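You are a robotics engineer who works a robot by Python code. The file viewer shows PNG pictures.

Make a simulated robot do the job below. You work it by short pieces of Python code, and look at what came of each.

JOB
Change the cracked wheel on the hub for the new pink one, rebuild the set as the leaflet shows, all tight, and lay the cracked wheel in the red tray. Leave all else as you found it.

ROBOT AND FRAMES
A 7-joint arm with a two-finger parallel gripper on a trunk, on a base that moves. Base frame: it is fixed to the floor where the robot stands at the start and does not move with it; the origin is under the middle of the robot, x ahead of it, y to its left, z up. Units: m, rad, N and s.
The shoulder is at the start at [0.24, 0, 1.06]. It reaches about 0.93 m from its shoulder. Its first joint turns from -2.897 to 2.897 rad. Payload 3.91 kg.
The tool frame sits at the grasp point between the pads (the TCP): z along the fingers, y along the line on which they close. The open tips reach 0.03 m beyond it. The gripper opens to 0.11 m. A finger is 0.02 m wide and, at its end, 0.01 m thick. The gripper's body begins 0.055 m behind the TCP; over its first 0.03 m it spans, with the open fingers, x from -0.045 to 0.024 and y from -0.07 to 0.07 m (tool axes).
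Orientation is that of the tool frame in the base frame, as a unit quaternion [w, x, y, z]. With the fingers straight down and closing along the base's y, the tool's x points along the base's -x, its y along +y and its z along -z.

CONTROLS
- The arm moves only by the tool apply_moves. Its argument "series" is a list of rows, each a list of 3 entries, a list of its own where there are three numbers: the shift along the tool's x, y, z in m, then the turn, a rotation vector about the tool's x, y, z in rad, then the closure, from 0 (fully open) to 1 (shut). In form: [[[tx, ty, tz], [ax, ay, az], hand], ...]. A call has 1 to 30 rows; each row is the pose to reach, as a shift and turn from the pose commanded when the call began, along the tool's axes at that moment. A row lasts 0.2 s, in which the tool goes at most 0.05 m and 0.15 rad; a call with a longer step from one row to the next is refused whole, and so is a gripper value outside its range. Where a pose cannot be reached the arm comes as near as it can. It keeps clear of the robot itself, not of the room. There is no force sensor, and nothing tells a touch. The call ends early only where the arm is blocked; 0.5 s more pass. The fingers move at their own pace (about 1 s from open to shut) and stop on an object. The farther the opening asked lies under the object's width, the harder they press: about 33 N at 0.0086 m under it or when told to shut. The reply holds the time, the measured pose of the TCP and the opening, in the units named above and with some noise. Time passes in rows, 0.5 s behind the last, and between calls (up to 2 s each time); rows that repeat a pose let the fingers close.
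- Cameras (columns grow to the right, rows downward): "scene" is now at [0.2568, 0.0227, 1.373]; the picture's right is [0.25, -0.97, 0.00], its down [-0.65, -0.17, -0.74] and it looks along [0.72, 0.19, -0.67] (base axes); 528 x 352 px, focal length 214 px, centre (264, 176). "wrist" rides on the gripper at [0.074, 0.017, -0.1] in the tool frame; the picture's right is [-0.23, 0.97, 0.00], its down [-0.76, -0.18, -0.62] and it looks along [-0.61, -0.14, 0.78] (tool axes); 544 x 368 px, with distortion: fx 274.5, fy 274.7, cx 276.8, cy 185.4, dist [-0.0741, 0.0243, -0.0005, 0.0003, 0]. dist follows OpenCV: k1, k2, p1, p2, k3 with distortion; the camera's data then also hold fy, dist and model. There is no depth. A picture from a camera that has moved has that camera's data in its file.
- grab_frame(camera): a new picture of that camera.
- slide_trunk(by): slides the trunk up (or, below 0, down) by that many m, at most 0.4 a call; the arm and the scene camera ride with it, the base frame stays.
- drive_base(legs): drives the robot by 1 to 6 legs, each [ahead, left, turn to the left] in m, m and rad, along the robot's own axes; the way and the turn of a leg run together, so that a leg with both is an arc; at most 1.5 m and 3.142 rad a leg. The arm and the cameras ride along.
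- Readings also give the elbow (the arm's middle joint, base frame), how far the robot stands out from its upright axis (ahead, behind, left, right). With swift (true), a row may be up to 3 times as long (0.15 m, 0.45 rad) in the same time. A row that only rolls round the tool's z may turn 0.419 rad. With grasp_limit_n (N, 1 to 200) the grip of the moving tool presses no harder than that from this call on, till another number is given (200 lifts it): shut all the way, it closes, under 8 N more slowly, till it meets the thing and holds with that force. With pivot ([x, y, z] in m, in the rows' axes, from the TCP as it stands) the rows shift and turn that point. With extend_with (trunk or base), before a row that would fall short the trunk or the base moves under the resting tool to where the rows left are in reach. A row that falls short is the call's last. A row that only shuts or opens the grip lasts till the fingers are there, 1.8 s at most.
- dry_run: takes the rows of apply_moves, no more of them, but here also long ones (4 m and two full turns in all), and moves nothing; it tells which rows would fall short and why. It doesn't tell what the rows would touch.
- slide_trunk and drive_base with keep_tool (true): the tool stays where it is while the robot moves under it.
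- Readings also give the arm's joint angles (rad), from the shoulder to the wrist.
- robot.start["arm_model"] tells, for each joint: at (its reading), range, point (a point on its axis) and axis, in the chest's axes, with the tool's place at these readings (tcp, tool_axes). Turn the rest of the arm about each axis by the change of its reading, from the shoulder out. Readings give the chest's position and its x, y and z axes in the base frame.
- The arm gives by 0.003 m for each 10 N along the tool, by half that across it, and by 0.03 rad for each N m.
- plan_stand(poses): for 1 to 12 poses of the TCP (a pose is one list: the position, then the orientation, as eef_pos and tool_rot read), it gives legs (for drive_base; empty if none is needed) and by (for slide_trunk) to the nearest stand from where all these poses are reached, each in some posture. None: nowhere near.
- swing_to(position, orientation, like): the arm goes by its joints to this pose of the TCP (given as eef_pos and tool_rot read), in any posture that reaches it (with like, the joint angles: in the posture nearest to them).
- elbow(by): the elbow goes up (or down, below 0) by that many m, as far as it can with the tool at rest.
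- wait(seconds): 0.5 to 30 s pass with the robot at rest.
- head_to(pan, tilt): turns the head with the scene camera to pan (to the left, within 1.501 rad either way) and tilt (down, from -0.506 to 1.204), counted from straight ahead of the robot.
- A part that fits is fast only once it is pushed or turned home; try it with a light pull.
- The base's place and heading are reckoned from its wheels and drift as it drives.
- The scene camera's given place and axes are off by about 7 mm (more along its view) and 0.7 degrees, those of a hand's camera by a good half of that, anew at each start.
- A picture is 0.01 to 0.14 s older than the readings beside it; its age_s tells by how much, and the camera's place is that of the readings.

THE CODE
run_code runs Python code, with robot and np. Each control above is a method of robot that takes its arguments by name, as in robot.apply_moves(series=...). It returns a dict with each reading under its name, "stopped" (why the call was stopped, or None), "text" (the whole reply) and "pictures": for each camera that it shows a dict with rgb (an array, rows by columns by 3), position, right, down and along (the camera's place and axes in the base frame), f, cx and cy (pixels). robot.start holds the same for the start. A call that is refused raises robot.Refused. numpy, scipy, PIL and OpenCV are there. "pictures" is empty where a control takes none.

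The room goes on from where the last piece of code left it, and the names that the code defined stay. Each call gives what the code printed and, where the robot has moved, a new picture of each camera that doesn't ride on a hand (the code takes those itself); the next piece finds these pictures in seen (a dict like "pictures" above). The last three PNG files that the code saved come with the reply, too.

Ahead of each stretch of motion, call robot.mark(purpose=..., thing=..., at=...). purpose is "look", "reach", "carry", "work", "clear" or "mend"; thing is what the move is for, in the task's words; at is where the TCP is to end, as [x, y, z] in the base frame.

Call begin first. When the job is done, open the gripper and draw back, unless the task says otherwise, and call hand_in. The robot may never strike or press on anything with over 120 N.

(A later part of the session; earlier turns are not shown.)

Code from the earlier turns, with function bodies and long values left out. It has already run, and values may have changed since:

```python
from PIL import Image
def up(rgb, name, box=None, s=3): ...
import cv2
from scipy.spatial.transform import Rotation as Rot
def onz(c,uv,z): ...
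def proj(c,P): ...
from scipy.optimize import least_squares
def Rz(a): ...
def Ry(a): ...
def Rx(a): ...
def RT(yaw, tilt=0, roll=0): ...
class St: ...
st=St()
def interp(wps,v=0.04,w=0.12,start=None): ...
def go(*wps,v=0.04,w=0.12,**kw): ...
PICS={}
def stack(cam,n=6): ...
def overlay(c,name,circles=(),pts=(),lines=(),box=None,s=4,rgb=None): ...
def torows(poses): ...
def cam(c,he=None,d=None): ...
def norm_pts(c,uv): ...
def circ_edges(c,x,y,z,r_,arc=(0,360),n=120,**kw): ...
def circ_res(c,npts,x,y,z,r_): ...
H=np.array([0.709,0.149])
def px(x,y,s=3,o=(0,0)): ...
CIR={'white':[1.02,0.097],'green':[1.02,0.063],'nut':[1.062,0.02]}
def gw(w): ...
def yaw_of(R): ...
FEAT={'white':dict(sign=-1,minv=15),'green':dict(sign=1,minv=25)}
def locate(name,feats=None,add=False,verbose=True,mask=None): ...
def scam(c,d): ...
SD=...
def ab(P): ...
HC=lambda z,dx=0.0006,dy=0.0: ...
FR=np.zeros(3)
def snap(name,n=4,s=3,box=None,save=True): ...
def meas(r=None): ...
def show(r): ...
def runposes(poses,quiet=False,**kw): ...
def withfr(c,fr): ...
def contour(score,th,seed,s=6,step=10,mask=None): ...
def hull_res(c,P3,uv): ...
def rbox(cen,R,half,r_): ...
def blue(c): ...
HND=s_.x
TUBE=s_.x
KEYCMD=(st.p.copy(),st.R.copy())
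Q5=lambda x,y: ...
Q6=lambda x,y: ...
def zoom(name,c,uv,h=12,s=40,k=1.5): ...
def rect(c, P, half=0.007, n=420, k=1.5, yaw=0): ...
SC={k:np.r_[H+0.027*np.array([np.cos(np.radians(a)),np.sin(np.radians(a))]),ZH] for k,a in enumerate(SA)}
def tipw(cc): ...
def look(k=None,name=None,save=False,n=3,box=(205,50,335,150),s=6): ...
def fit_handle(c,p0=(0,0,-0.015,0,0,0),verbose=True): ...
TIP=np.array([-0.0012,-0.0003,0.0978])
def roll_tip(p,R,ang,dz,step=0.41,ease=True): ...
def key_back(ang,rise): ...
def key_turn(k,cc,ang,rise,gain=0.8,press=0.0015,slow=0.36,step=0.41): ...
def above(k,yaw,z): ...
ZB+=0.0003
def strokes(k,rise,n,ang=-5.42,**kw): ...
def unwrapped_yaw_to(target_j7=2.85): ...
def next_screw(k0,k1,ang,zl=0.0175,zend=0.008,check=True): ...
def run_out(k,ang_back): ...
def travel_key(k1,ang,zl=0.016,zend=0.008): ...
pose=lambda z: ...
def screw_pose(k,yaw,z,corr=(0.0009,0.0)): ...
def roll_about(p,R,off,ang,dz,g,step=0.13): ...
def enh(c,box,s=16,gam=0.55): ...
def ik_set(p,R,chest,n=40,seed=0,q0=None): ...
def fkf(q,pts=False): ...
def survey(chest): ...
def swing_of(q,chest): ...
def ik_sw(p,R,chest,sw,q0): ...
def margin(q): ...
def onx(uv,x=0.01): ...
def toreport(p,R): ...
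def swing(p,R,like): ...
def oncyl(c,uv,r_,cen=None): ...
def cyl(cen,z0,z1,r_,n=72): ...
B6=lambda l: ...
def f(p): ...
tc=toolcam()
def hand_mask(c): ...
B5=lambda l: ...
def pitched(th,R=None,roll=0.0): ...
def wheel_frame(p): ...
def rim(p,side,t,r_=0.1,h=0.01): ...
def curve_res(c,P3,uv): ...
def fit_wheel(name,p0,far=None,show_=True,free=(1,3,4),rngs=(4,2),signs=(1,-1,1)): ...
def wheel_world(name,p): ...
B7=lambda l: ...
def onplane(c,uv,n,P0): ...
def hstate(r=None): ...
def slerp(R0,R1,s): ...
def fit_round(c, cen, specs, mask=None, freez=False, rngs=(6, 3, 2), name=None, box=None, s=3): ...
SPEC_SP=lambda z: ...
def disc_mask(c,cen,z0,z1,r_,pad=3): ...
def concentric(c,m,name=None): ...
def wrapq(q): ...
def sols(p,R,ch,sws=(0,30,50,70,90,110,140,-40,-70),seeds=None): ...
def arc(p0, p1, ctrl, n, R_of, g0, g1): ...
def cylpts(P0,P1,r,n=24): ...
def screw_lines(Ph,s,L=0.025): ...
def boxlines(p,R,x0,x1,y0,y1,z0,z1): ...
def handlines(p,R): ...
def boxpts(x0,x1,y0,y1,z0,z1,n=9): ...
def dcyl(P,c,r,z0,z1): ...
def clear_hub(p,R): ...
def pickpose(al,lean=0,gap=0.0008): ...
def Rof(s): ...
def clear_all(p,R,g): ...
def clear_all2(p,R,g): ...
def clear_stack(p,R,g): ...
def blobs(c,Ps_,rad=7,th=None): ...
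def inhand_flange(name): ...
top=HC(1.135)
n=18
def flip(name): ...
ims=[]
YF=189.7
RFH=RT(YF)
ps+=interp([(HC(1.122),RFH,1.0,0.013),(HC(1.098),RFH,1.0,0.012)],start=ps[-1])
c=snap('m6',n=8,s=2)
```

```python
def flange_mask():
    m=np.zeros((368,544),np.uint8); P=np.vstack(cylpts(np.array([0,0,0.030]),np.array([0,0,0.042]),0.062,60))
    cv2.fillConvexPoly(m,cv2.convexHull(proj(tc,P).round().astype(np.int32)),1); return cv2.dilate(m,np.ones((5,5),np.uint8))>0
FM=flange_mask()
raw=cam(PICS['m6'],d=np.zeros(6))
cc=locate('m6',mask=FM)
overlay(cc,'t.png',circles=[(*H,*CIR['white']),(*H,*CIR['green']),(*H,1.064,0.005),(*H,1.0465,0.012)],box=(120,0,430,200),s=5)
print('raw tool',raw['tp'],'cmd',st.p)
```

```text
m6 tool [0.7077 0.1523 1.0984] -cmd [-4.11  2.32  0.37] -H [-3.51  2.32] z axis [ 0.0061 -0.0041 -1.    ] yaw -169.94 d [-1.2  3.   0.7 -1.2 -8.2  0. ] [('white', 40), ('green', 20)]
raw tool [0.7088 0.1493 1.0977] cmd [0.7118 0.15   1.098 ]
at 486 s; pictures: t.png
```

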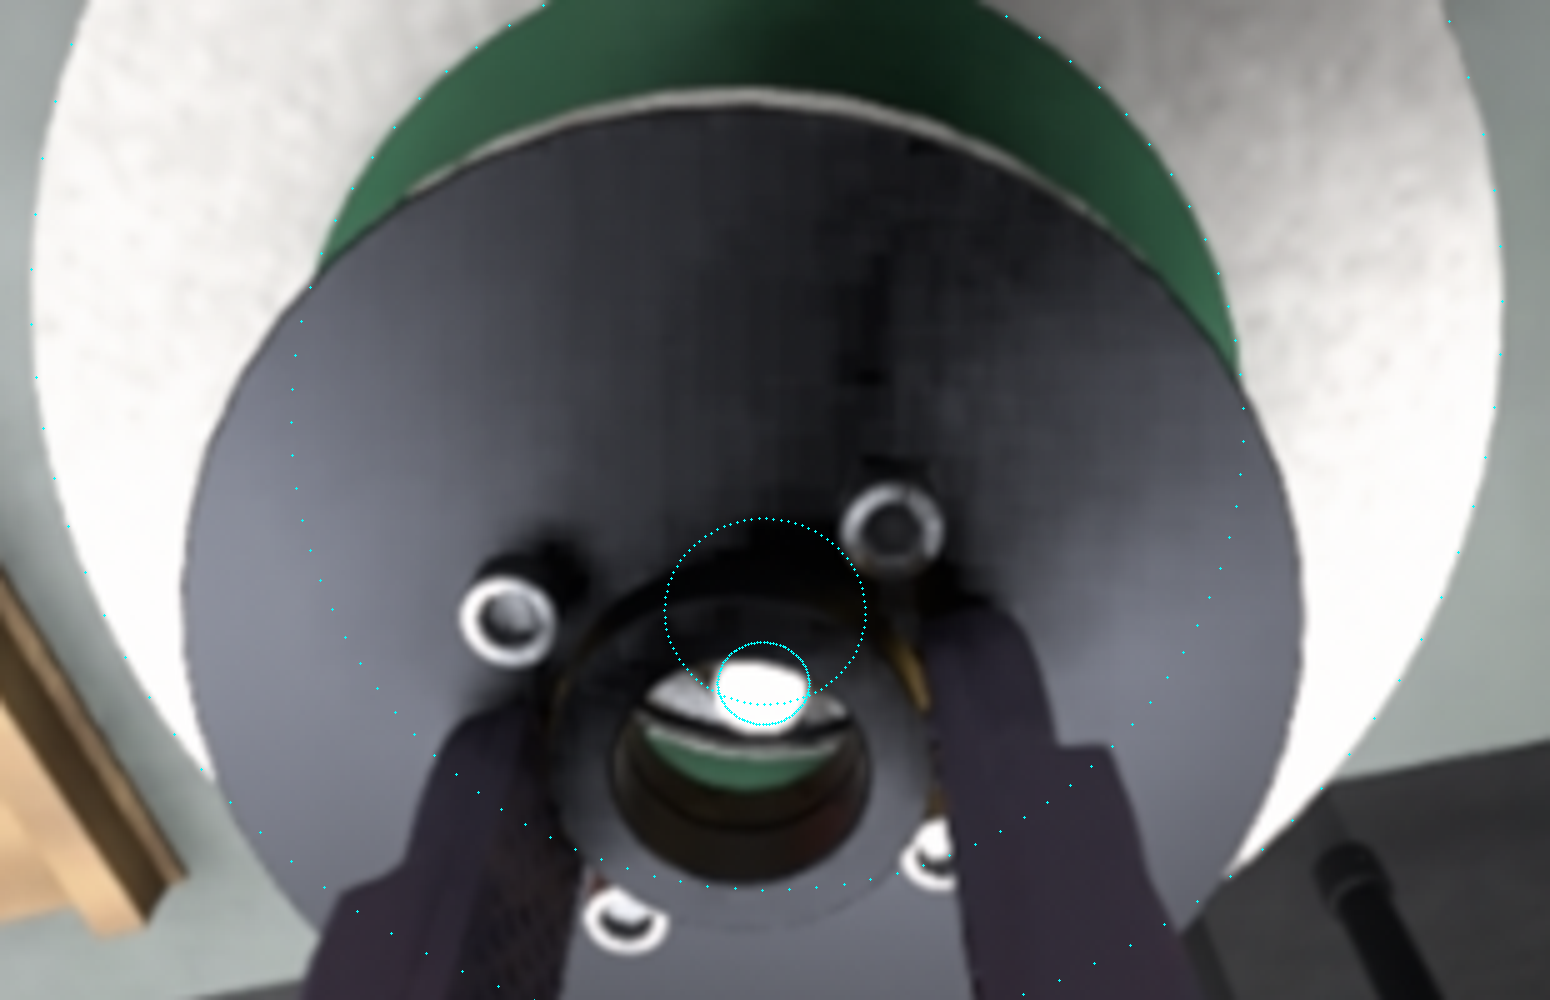

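```python
def locate2(name,mask=None,sig=(.005,.005,.001,.002,.002,.002),feats=('white','green'),d0=None):
    c=PICS[name]; d=np.zeros(6) if d0 is None else np.array(d0,float); m=hand_mask(c)
    if mask is not None: m=m|mask
    for rng in (7,3,2):
        cc=cam(c,d=d); obs=[]
        for k in feats:
            e=circ_edges(cc,*H,*CIR[k],rng=rng,**FEAT[k])
            if len(e): e=e[~m[e[:,1].round().astype(int),e[:,0].round().astype(int)]]
            if len(e)>5: obs.append((k,e,norm_pts(c,e)))
        f_=lambda d:np.concatenate([circ_res(cam(c,d=d),n_,*H,*CIR[k])/0.3*min(1,np.sqrt(20/len(e))) for k,e,n_ in obs]+[d/np.array(sig)])
        d=least_squares(f_,d,x_scale=1e-3,loss='soft_l1',f_scale=1.0).x
    cc=cam(c,d=d)
    print(name,'tool-H',((cc['tp'][:2]-H)*1000).round(2),'z',cc['tp'][2].round(4),'axis',(cc['tR'][:2,2]*1000).round(1),'yaw',round(yaw_of(cc['tR'])%360,2),'d',(d*1000).round(1),[(k,len(e),np.std(circ_res(cc,n_,*H,*CIR[k])).round(2)) for k,e,n_ in obs])
    return cc,d
cc,d=locate2('m6',FM)
cc2,d2=locate2('m6',FM,sig=(.005,.005,.003,.01,.01,.002))
overlay(cc,'t.png',circles=[(*H,*CIR['white']),(*H,*CIR['green']),(*H,1.064,0.005),(*H,1.0465,0.012),(*H,1.0117,0.0385)],box=(220,95,320,185),s=10)
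print(ab(onz(cc,px(763,692,5,(120,0)),1.064)))
```

```text
m6 tool-H [-3.07  2.3 ] z 1.0984 axis [ 1.5 -3.7] yaw 190.06 d [-0.7  3.   0.7 -0.8 -3.6  0. ] [('white', 40, np.float64(0.21)), ('green', 20, np.float64(0.09))]
m6 tool-H [-3.66  2.43] z 1.0983 axis [ 7.8 -5. ] yaw 190.06 d [-1.3  3.2  0.7 -2.2 -9.8  0. ] [('white', 40, np.float64(0.15)), ('green', 20, np.float64(0.08))]
[-0.0007  0.0002  1.064 ]
at 486 s; pictures: t.png
```

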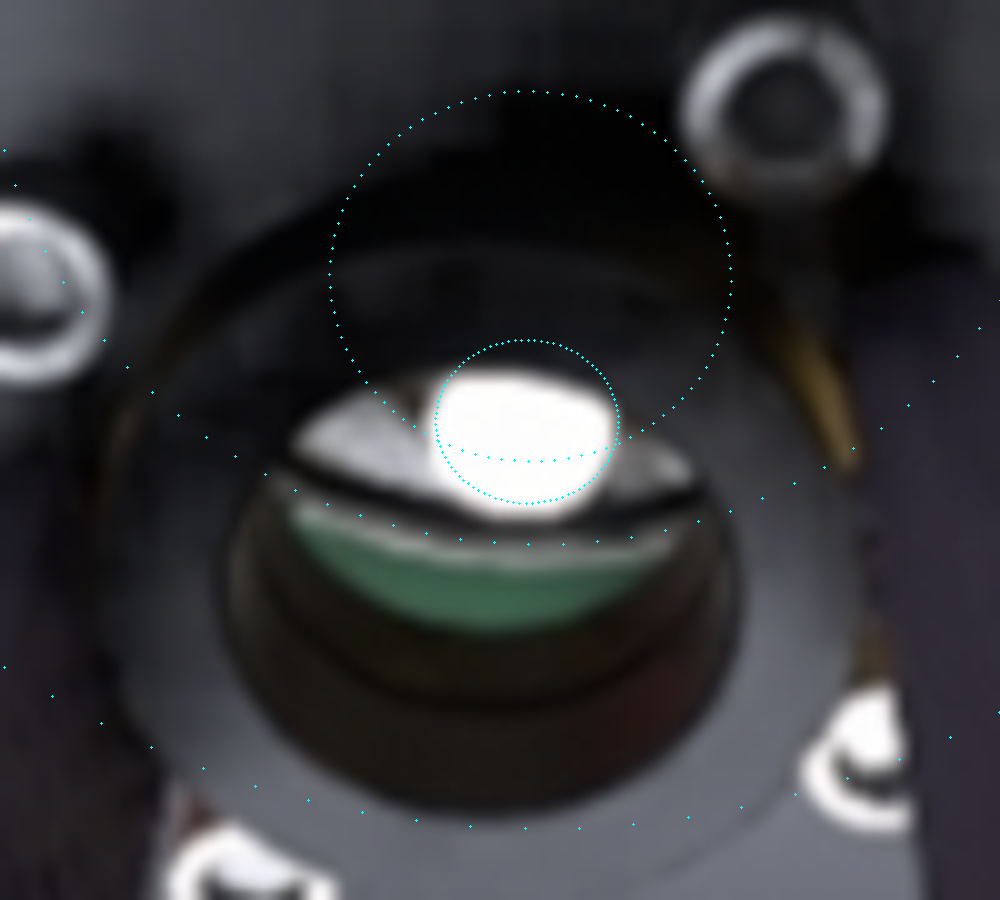

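```python
FR=FR+np.array([-0.0005,0.0029,0]); print(FR)
st.p=np.array([H[0]-0.0027,H[1]+0.0022,1.0980]); st.R=slerp(st.R,cc['tR'],0.7)
print(np.round(Rot.from_matrix(st.R@RFH.T).as_rotvec(),4))
r=go((np.r_[H,1.094],RFH,1.0,0.003),(np.r_[H,1.0905],RFH,1.0,0.004))
c=snap('m7',n=8,save=False)
cc,d=locate2('m7',FM,sig=(.002,.002,.001,.002,.002,.002))
overlay(cc,'t.png',circles=[(*H,*CIR['white']),(*H,*CIR['green']),(*H,1.064,0.005),(*H,1.0465,0.012),(*H,1.0117,0.0385)],box=(220,95,320,185),s=10)
```

```text
[-0.0007  0.0044  0.    ]
[-0.0026 -0.0011  0.0044]
t 487.4 pos [0.7111 0.15   1.0903] err_mm [-0.1  0.  -0.2] rot err [-0.002  0.002 -0.005] w 0.0394 stop None q [0.49, 1.904, -1.37, 1.857, 1.95, -1.662, -1.892]
m7 tool-H [-0.03  0.39] z 1.0915 axis [ 1.2 -3.5] yaw 189.52 d [-0.4  0.3  0.5 -1.4 -3.2  0. ] [('white', 47, np.float64(0.2)), ('green', 14, np.float64(0.09))]
at 487 s; pictures: scene, t.png
```

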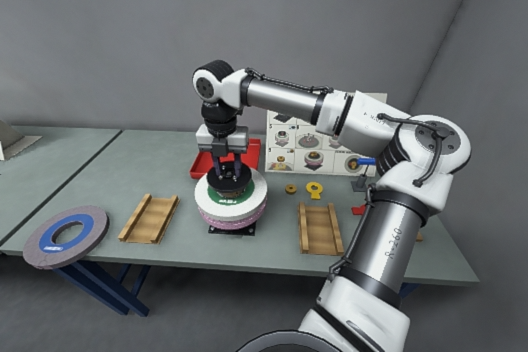

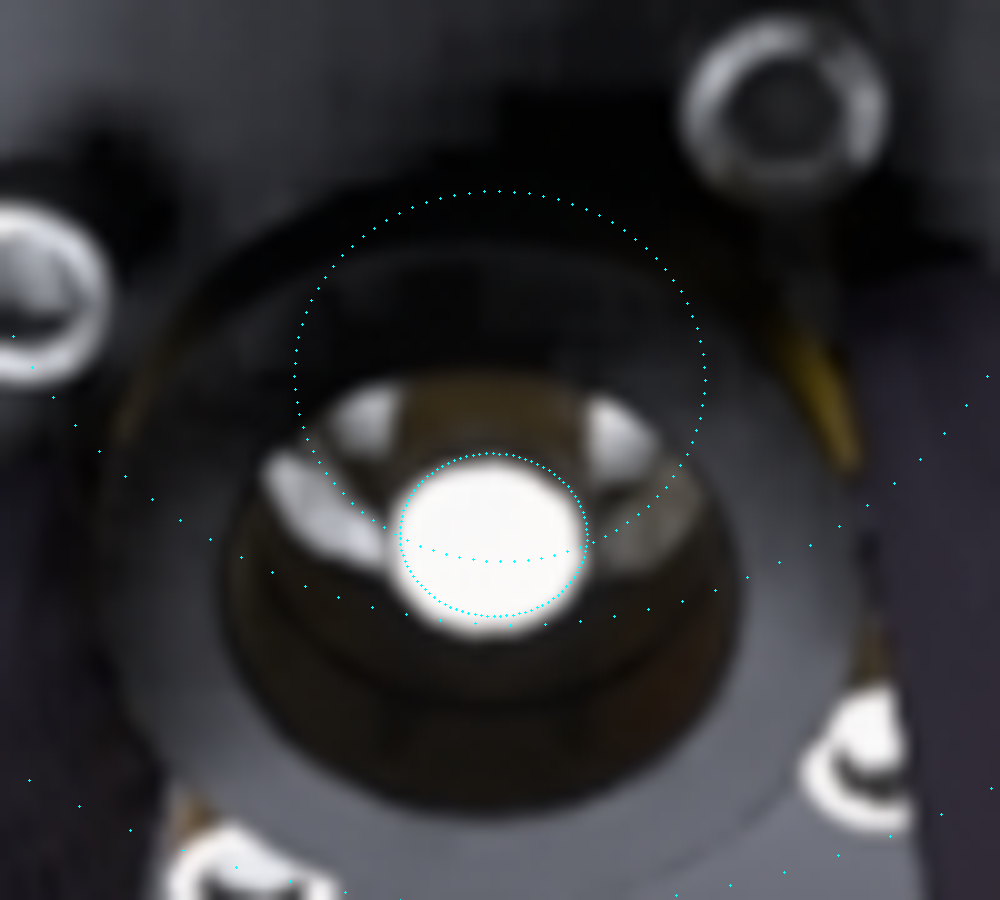

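```python
XY=H+np.array([-0.0002,-0.0002])
r=go((np.r_[XY,1.082],RFH,1.0,0.003),(np.r_[XY,1.066],RFH,1.0,0.006))
if meas()[0][2]-st.p[2]<0.0025:
    r=go((np.r_[XY,1.0545],RFH,1.0,0.003))
c=snap('m8',n=8,save=False)
cc,d=locate2('m8',FM,sig=(.002,.002,.001,.002,.002,.002))
def screw_ladder(cc,name,zs=(1.0275,1.0315,1.0375),box=(200,80,330,205),s=9,gam=0.6):
    g=(255*(cc['rgb']/255.)**gam).astype(np.uint8)
    overlay(cc,name,circles=[(SC[k][0],SC[k][1],z,0.005) for k in range(4) for z in zs[1:2]],lines=[np.array([[SC[k][0],SC[k][1],z] for z in (zs[0],zs[-1])]) for k in range(4)],box=box,s=s,rgb=g)
screw_ladder(cc,'t.png')
```

```text
t 489.2 pos [0.7116 0.15   1.0671] err_mm [0.6 0.2 1.1] rot err [-0.     0.002 -0.005] w 0.0394 stop None q [0.496, 1.88, -1.407, 1.888, 1.916, -1.625, -1.881]
t 490.5 pos [0.7113 0.1502 1.0554] err_mm [0.3 0.4 0.9] rot err [-0.002  0.002 -0.005] w 0.0394 stop None q [0.494, 1.862, -1.424, 1.901, 1.897, -1.613, -1.874]
m8 tool-H [-0.58  0.33] z 1.0559 axis [ 1.2 -4.4] yaw 189.54 d [-0.6 -0.2  0.4 -1.8 -4.1  0. ] [('white', 47, np.float64(0.23)), ('green', 27, np.float64(0.12))]
at 491 s; pictures: scene, t.png
```

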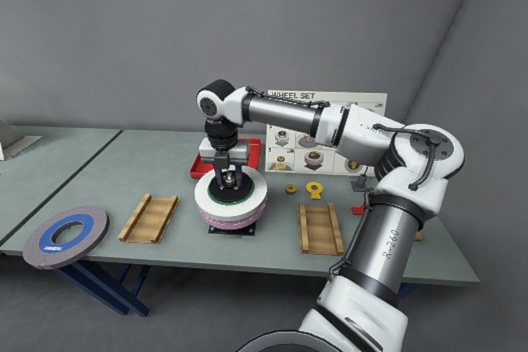

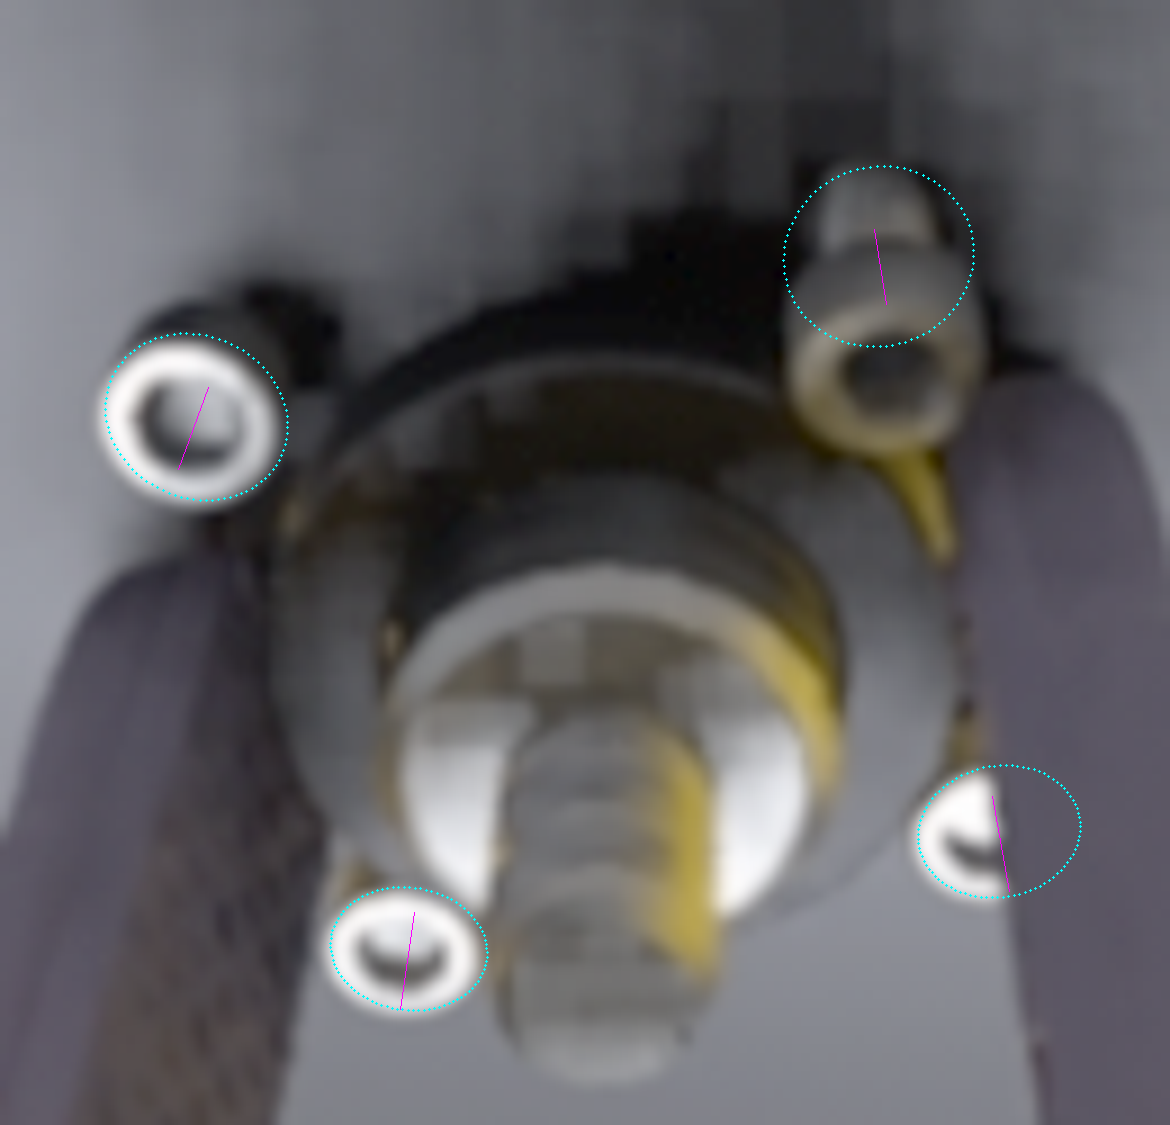

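```python
c=snap('m9',n=12,save=False); cc=cam(c,d=d)
screw_ladder(cc,'t.png',zs=(1.025,1.047,1.047))
S11=stack('scene',10); sc=scam(S11,SD); u,v=np.round(proj(sc,HC(1.04))[0]).astype(int)
Image.fromarray(enh(S11,(u-30,v-25,u+30,v+25),s=16,gam=0.7)).save('t2.png')
print(SC)
```

```text
distinct 10
{0: array([0.6959, 0.1277, 1.0273]), 1: array([0.7265, 0.1722, 1.0273]), 2: array([0.6889, 0.1653, 1.0273]), 3: array([0.7334, 0.1347, 1.0273])}
at 491 s; pictures: t.png, t2.png
```

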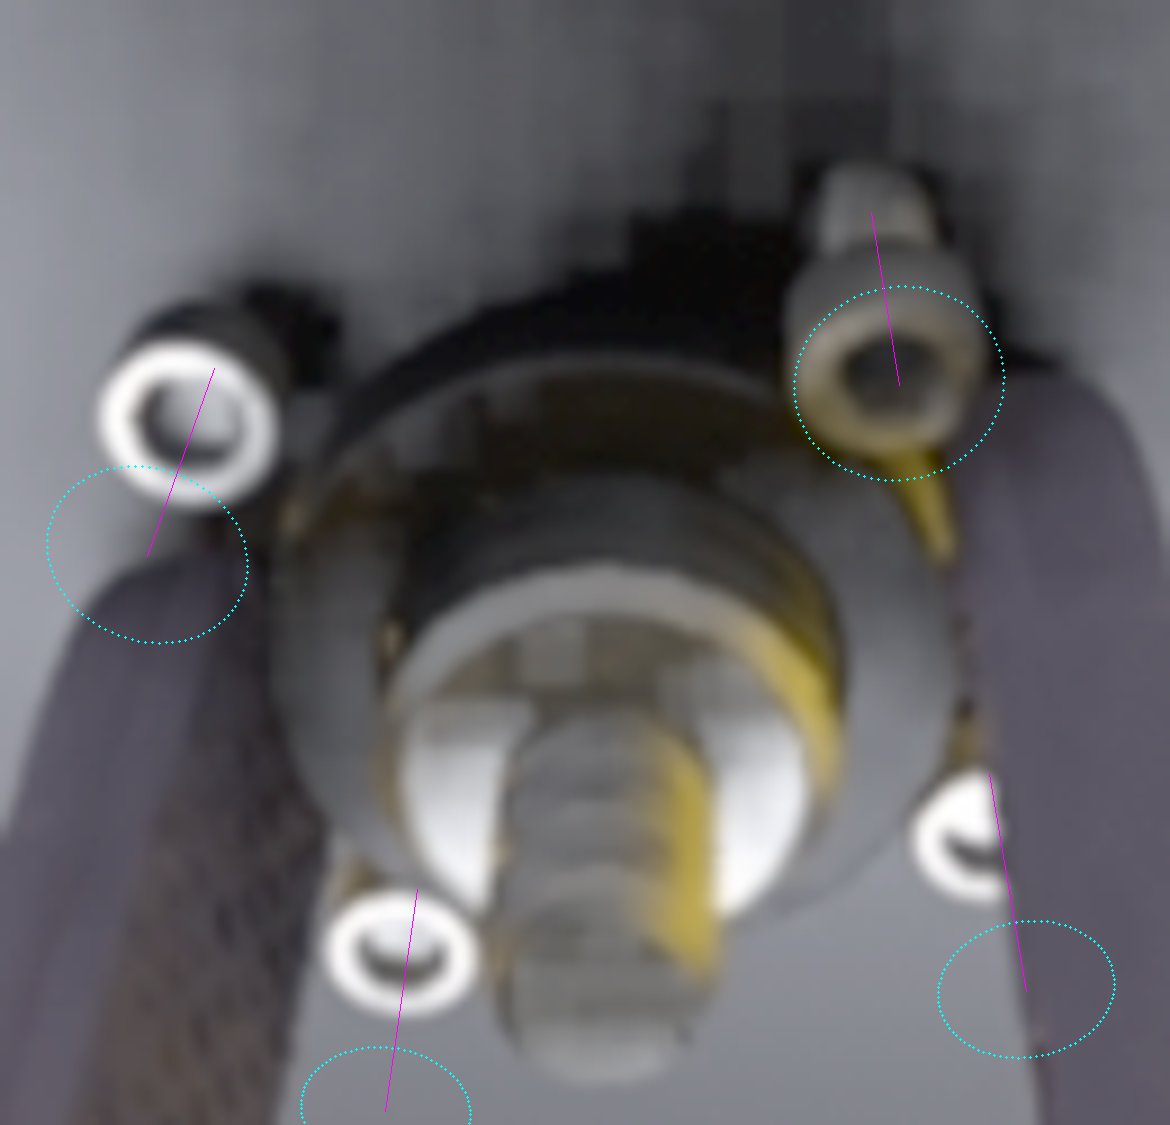

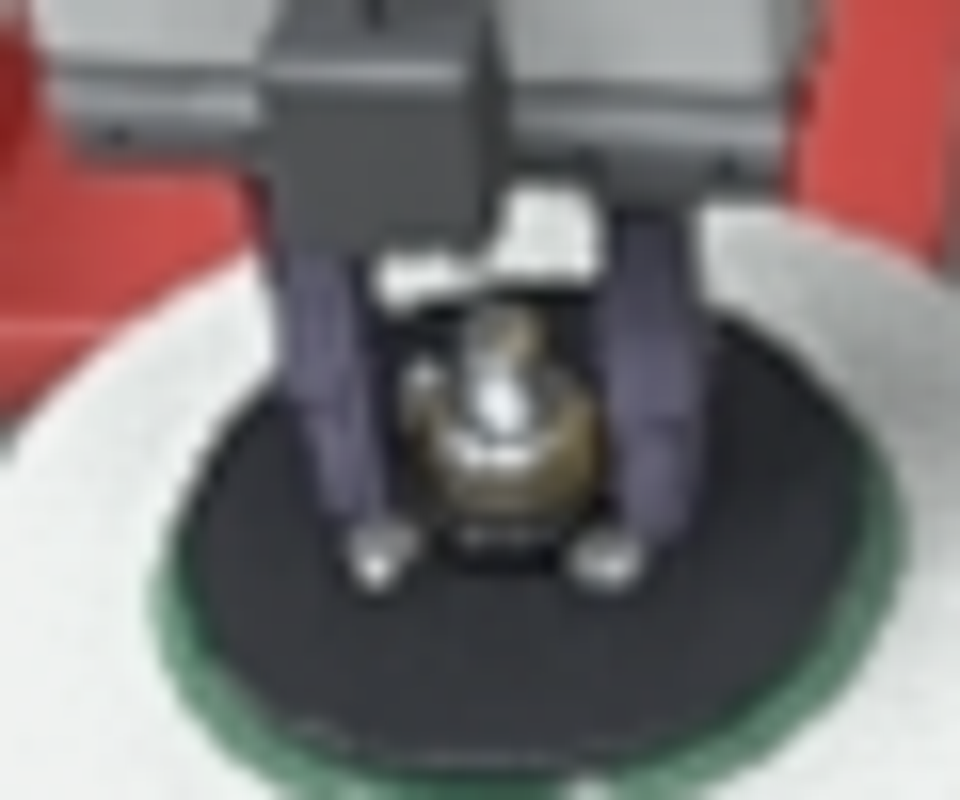

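```python
r=runposes([(np.r_[XY,1.0525],RT(YF+0.8),1.0),(np.r_[XY,1.0512],RT(YF+1.0),1.0),(np.r_[XY,1.0508],RT(YF-0.8),1.0),(np.r_[XY,1.0508],RT(YF-0.8),1.0),(np.r_[XY,1.0508],RT(YF+0.3),1.0)])
c=snap('m10',n=12,save=False)
cc,d=locate2('m10',FM,sig=(.002,.002,.001,.002,.002,.002))
screw_ladder(cc,'t.png',zs=(1.0215,1.0315,1.047))
```

```text
t 491.9 pos [0.7115 0.15   1.052 ] err_mm [0.5 0.2 1.2] rot err [ 0.002  0.    -0.004] w 0.0394 stop None q [0.497, 1.864, -1.429, 1.904, 1.894, -1.6, -1.88]
m10 tool-H [-0.44  0.15] z 1.0526 axis [5.6 1.3] yaw 189.8 d [-0.3  0.2  0.  -1.2 -4.6  0. ] [('white', 46, np.float64(0.22)), ('green', 34, np.float64(0.15))]
at 492 s; pictures: scene, t.png
```

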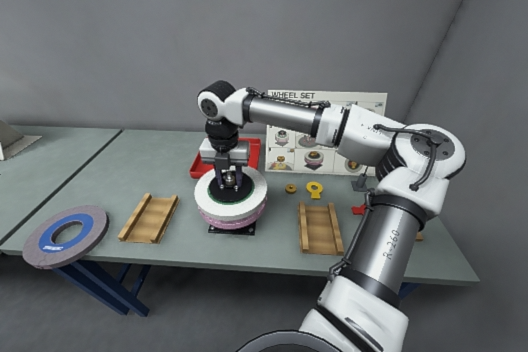

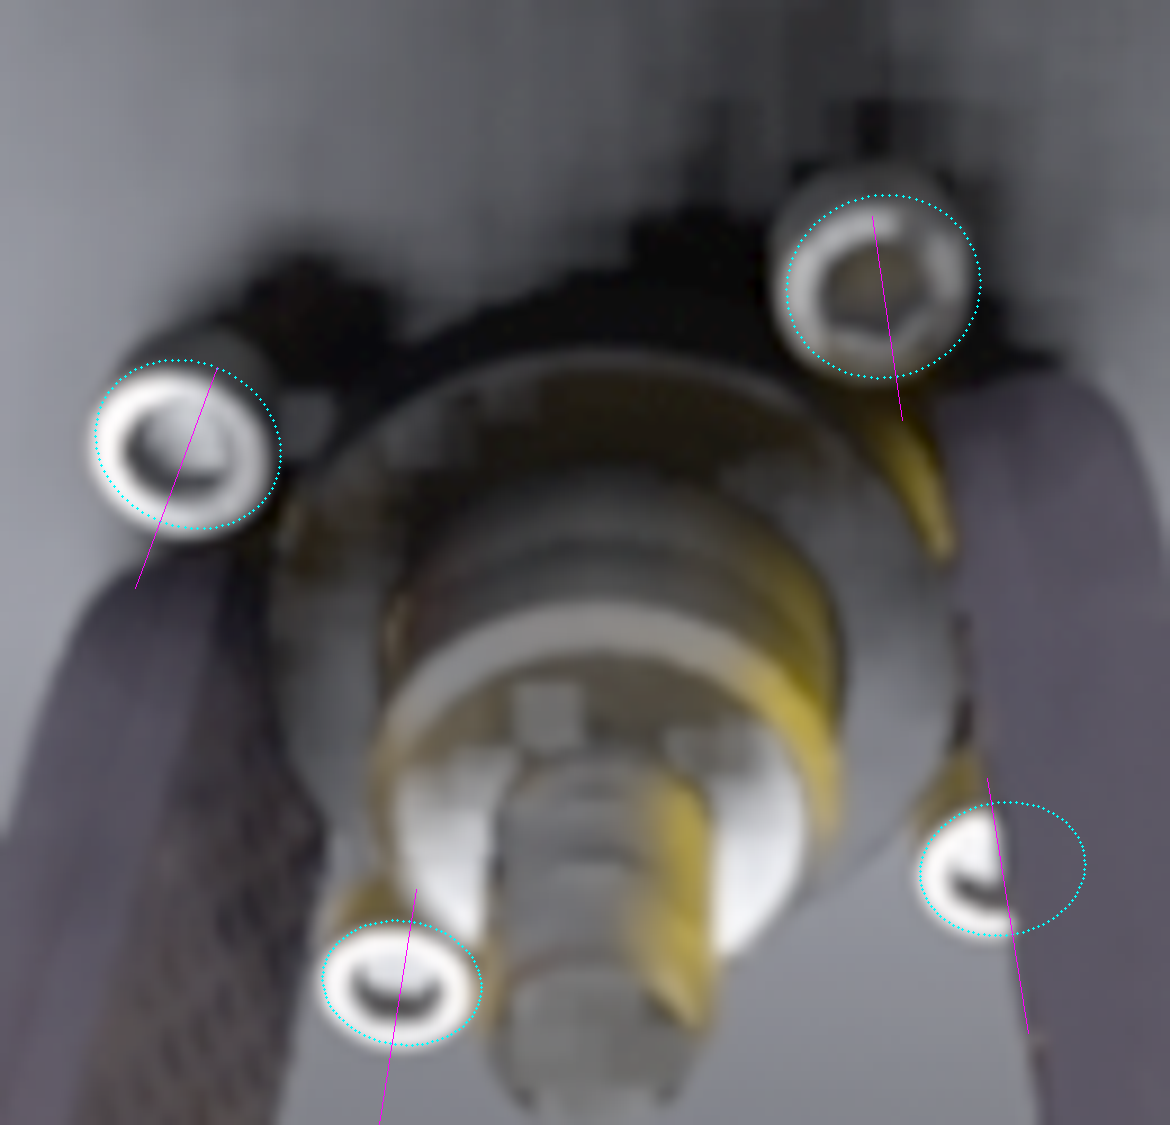

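```python
robot.mark(purpose='clear',thing='black flange',at=np.r_[XY,1.10].tolist())
r=runposes([(np.r_[XY,1.0518],RT(YF+0.3),gw(0.05))],quiet=True)
r=go((np.r_[XY,1.062],None,gw(0.052),0.01),(np.r_[XY,1.102],None,gw(0.05),0.02))
c=snap('n10',n=10,save=False); cc,d=locate2('n10',sig=(.002,.002,.001,.002,.002,.002))
screw_ladder(cc,'t.png',zs=(1.0215,1.0315,1.0315),box=(220,50,330,150),s=11)
for k in ('k2','k3','k16'): up(PICS[k]['rgb'],k+'.png',s=1)
Image.fromarray(np.hstack([PICS[k]['rgb'] for k in ('k1','k3','k16')])).save('t2.png')
print(HND,TIP,ZB,KEYCMD,[ (k,np.round(cam(PICS[k])['tp'],4)) for k in ('k2','k3','k15','k16')])
```

```text
t 494.5 pos [0.7122 0.1491 1.1022] err_mm [ 1.2 -0.7  0.2] rot err [ 0.004  0.    -0.002] w 0.0501 stop None q [0.494, 1.916, -1.349, 1.847, 1.965, -1.674, -1.902]
n10 tool-H [-0.64 -0.05] z 1.1032 axis [3.8 2.7] yaw 189.96 d [-1.1 -0.   0.5 -0.7 -1.9  0. ] [('white', 62, np.float64(0.14)), ('green', 81, np.float64(0.3))]
[ 0.9436 -0.2443  1.0026 -0.0002 -0.0169 -0.0216  0.0378  0.0089  0.0113
  0.006 ] [-0.0012 -0.0003  0.0943] 1.1192 (array([ 0.9476, -0.2434,  0.985 ]), array([[-0.1797,  0.9837,  0.    ],
       [ 0.9837,  0.1797,  0.    ],
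       [ 0.    ,  0.    , -1.    ]])) [('k2', array([ 0.9486, -0.244 ,  0.9829])), ('k3', array([ 0.9487, -0.2438,  0.9833])), ('k15', array([ 0.9452, -0.2423,  0.9821])), ('k16', array([ 0.9454, -0.2414,  1.0573]))]
at 495 s; pictures: scene, k3.png, k16.png, t2.png
```

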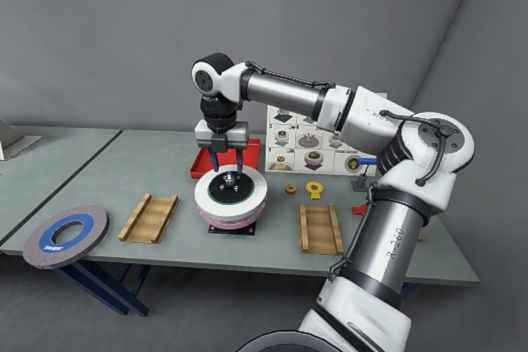

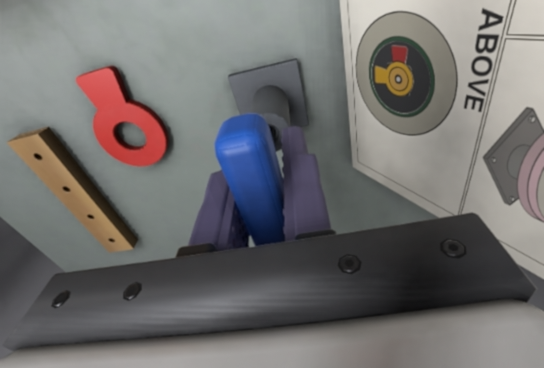

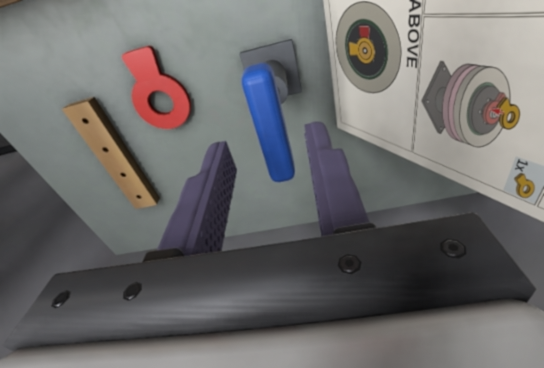

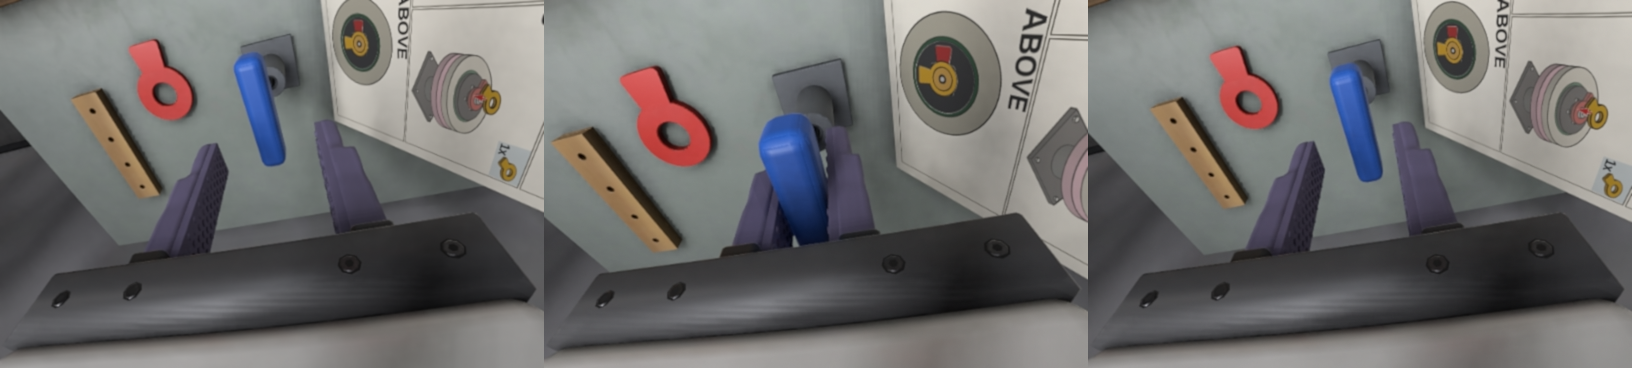

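```python
Image.open('t.png').save('t0.png')
ims=[]
for k in ('k4','k5','k6','k8'):
    t=dict(tc); t['rgb']=PICS[k]['rgb']
    overlay(t,'t1.png',pts=[np.array([-0.0004,-0.0005,0.0958])],box=(220,60,320,160),s=4); ims.append(np.array(Image.open('t1.png')))
    print(k,fit_handle(PICS[k],verbose=False).round(4))
Image.fromarray(np.hstack(ims)).save('t1.png')
```

```text
k4 [ 0.0005 -0.     -0.0229 -0.1303  0.0087  0.0428]
k5 [-0.0022 -0.0015 -0.0147 -0.0275  0.0189  0.0179]
k6 [-0.0005  0.0003 -0.0184  0.0034  0.0028 -0.0143]
k8 [-0.0005  0.0003 -0.0193 -0.0271  0.0028 -0.0105]
at 495 s; pictures: t0.png, t1.png
```

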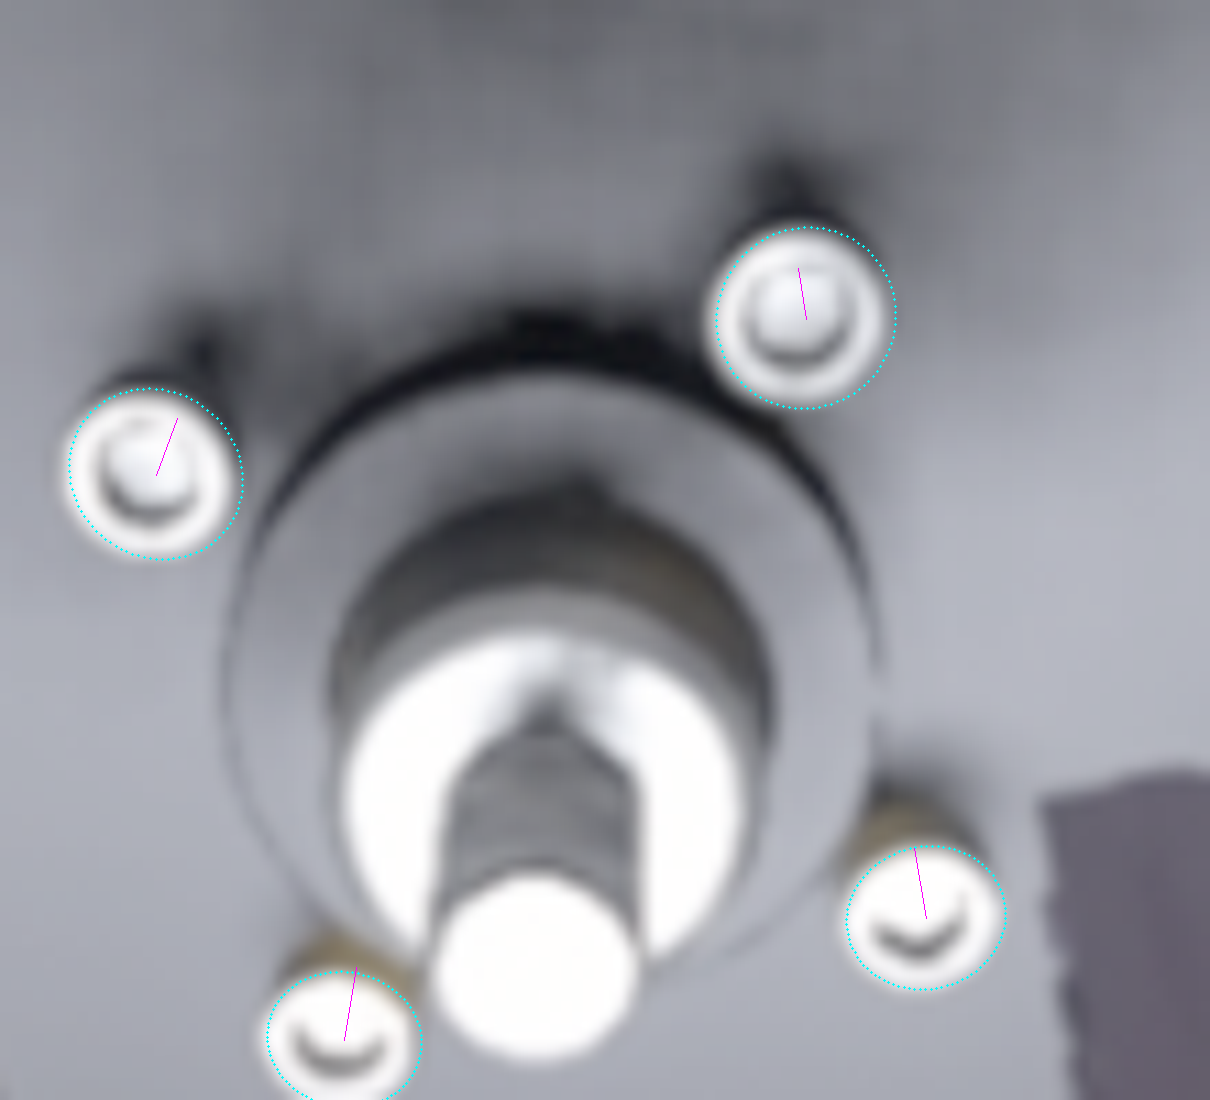

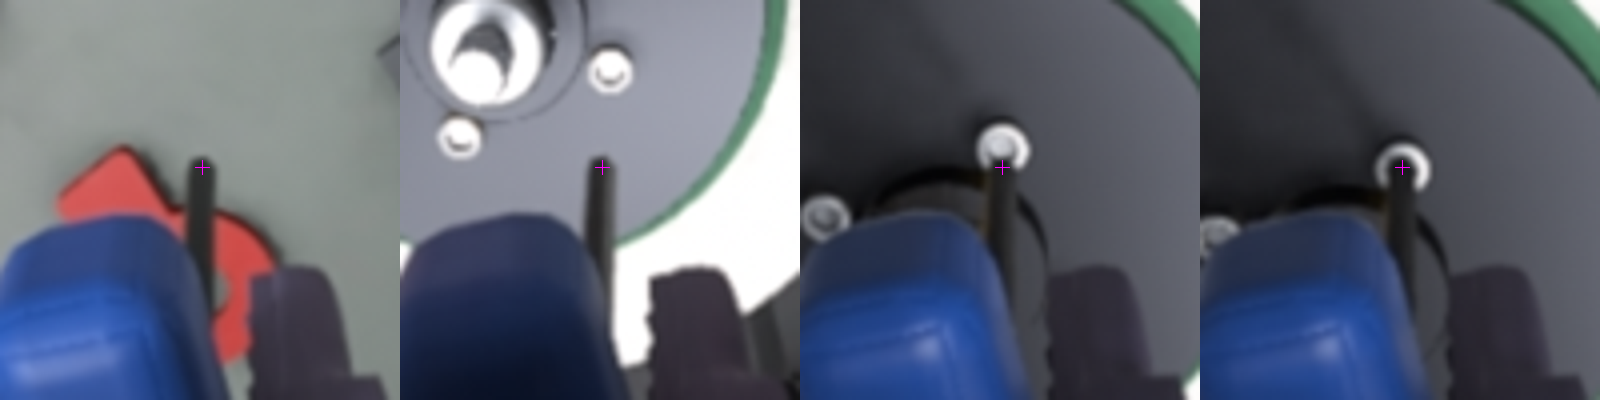

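```python
Q=np.array([onz(cc,px(*uv,11,(220,50)),1.0315) for uv in [(922,917),(150,471),(339,1039),(797,316)]])
print(np.round(1000*(Q[:,:2]-np.array([SC[k][:2] for k in range(4)])),2))
RK=RT(100.35); pk=np.array([0.9465,-0.2435,1.055])
robot.mark(purpose='reach',thing='T-handle key',at=[0.9465,-0.2435,0.983])
n=14
ps=arc(st.p,pk,[HC(1.125)+[0.03,-0.08,0],pk+[-0.05,0.05,0.07]],n,lambda s:RT(YF+0.3+(100.35-YF-0.3)*min(1,s*n/(n-3))),st.g,gw(0.042))
dr=robot.dry_run(series=torows(ps+[(pk-[0,0,0.07],RK,st.g)]))['text']; print(dr)
if 'every row' in dr:
    r=runposes(ps); c=snap('k20',n=8,s=2); cc=cam(c)
```

```text
[[0.11 0.24]
 [0.25 0.29]
 [0.12 0.32]
 [0.19 0.48]]
every row is in reach
t 498.1 pos [ 0.9447 -0.2448  1.0544] err_mm [-1.8 -1.3 -0.6] rot err [ 0.003 -0.003 -0.002] w 0.0415 stop None q [0.757, 1.834, -1.644, 0.953, 1.831, -1.662, -1.553]
at 498 s; pictures: scene, k20.png
```

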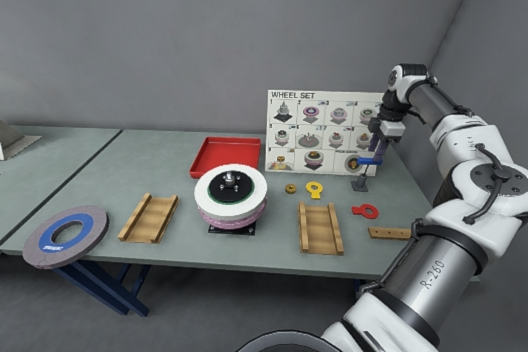

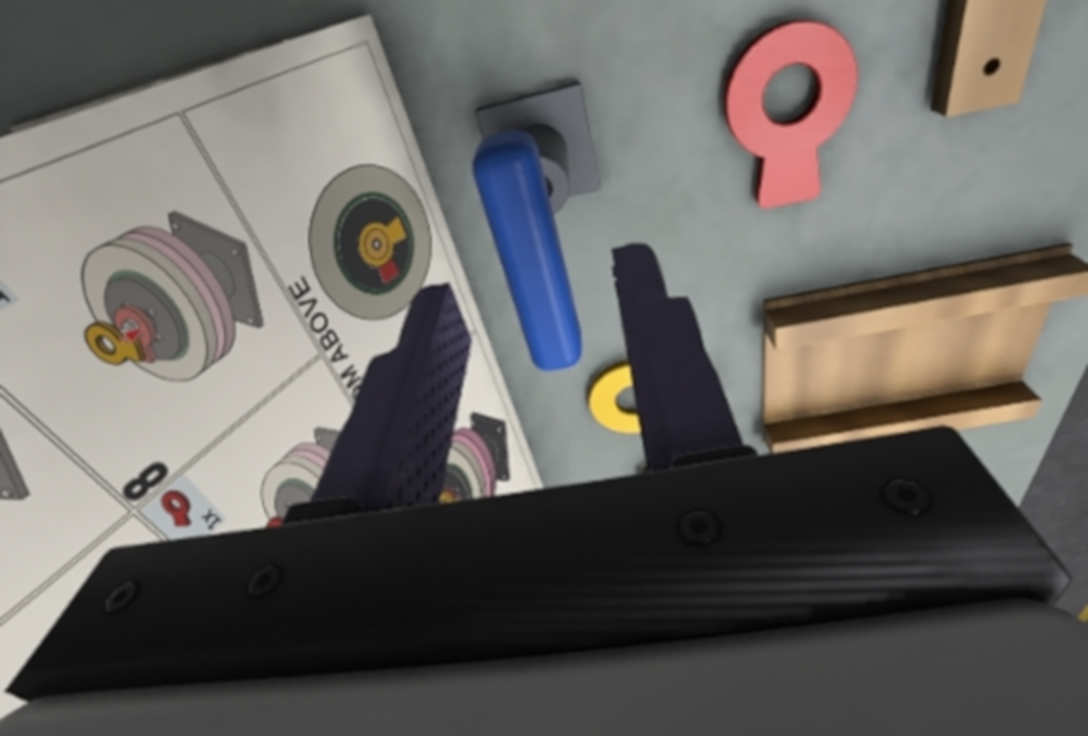

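```python
def fit_handle_world(name,seed,p0):
    c=PICS[name]; cc=cam(c); uv=contour(blue(c),22,seed,mask=hand_mask(c))
    f=lambda p:np.r_[hull_res(cc,rbox(p[:3],Rz(np.radians(100.35)+p[3])@Ry(p[4])@Rx(p[5]),HND[6:9],HND[9]),uv),(p[2]-1.0026)/0.0005,p[4]/0.02,p[5]/0.03]
    s_=least_squares(f,np.r_[p0,0,0,0],x_scale=1e-3,loss='soft_l1'); print(name,s_.x.round(4),np.std(s_.fun).round(2),len(uv)); return s_.x
hk=fit_handle_world('k20',(262,120),[0.947,-0.244,1.0026])
hk16=fit_handle_world('k16',(265,120),[0.947,-0.244,1.0026])
hk1=fit_handle_world('k1',(260,110),[0.947,-0.244,1.0026])
ims=[]
for k in ('k20','k16'):
    cc_=cam(PICS[k]); 
    overlay(cc_,'t.png',circles=[(TUBE[0],TUBE[1],0.9365,0.012),(TUBE[0],TUBE[1],0.9365,0.005),(TUBE[0],TUBE[1],0.885,0.012)],box=(225,30,315,125),s=9,rgb=(255*(PICS[k]['rgb']/255.)**0.6).astype(np.uint8)); ims.append(np.array(Image.open('t.png')))
Image.fromarray(np.hstack(ims)).save('t.png')
```

```text
k20 [ 0.9462 -0.2423  1.0022 -0.0027  0.0208  0.0158] 0.25 165
k16 [ 0.9467 -0.2434  1.0027 -0.0024 -0.0215 -0.0304] 0.26 164
k1 [ 0.9437 -0.2442  1.0029  0.0036 -0.007  -0.0611] 0.3 157
at 498 s; pictures: t.png
```

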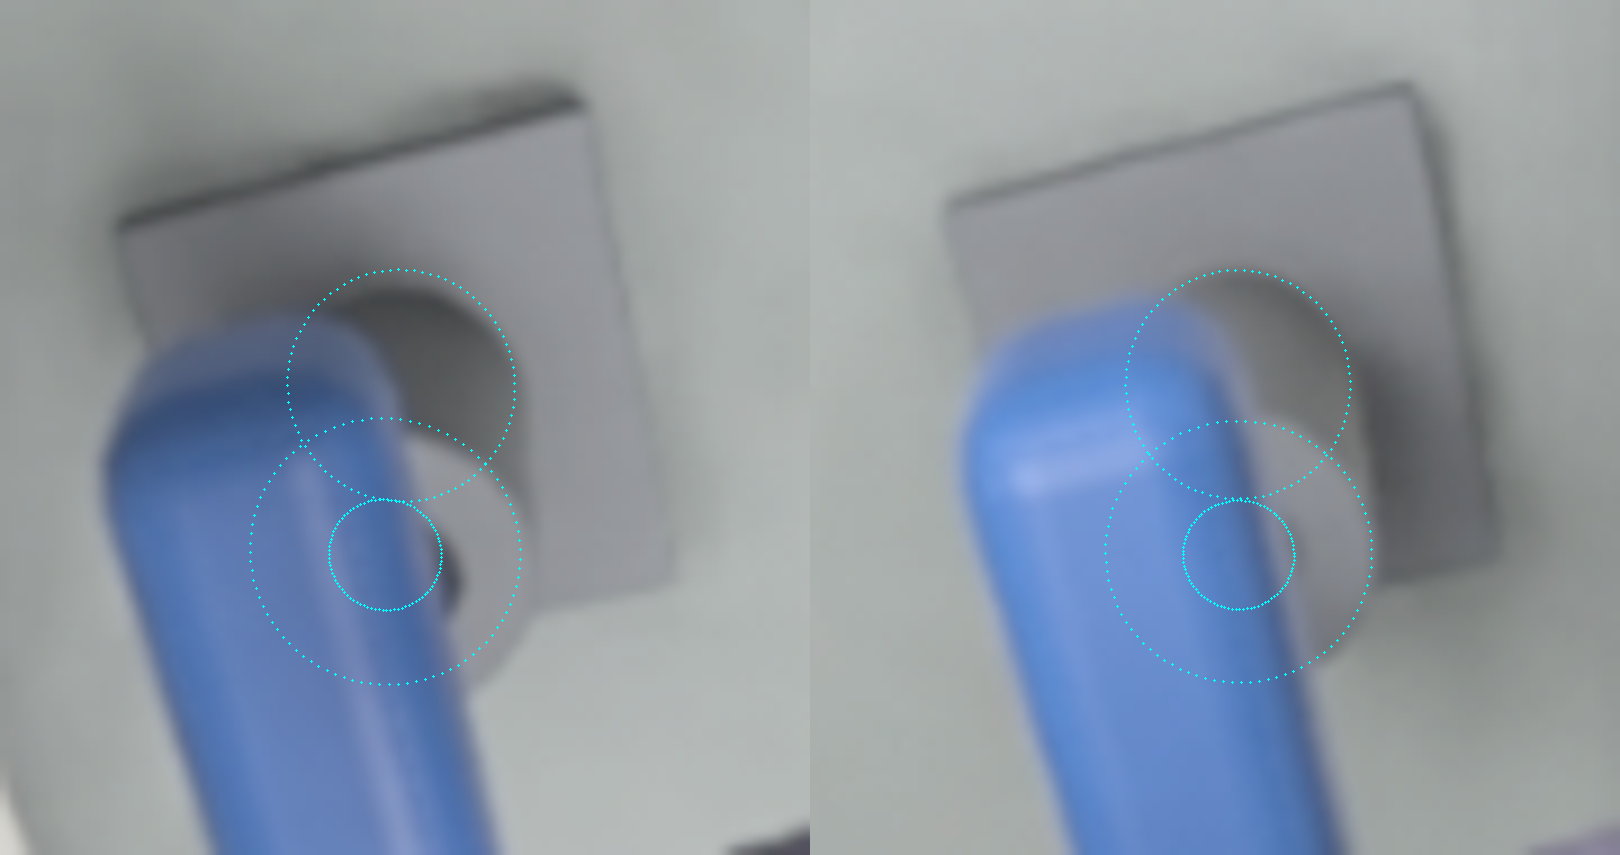

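```python
cc=cam(PICS['k20']); e=cc['tp']-st.p; print(np.round(e*1000,1))
pK=np.array([0.9466-e[0],-0.2425-e[1],0.9835-e[2]])
r=go((pK+[0,0,0.02],RK,gw(0.038),0.02),(pK,RK,gw(0.03),0.01))
c=snap('k21',n=6,save=False); cc=cam(c); print(cc['tp'])
ims=[]
overlay(cc,'t.png',circles=[(0.9464,-0.2427,0.9365,0.012),(0.9464,-0.2427,0.885,0.012)],box=(190,40,350,260),s=4)
print(fit_handle(c,p0=(0,0,-0.019,0,0,0)))
```

```text
[-2.1 -1.2 -1. ]
t 499.6 pos [ 0.9481 -0.2407  0.9835] err_mm [-0.6  0.6 -1. ] rot err [ 0.003 -0.003 -0.002] w 0.0303 stop None q [0.771, 1.742, -1.684, 1.014, 1.777, -1.564, -1.518]
[ 0.9476 -0.2412  0.9841]
[-0.0001 -0.     -0.0165 -0.0319  0.022   0.0103] 0.44458181719160794
[-0.0001 -0.     -0.0165 -0.0319  0.022   0.0103]
at 500 s; pictures: scene, t.png
```

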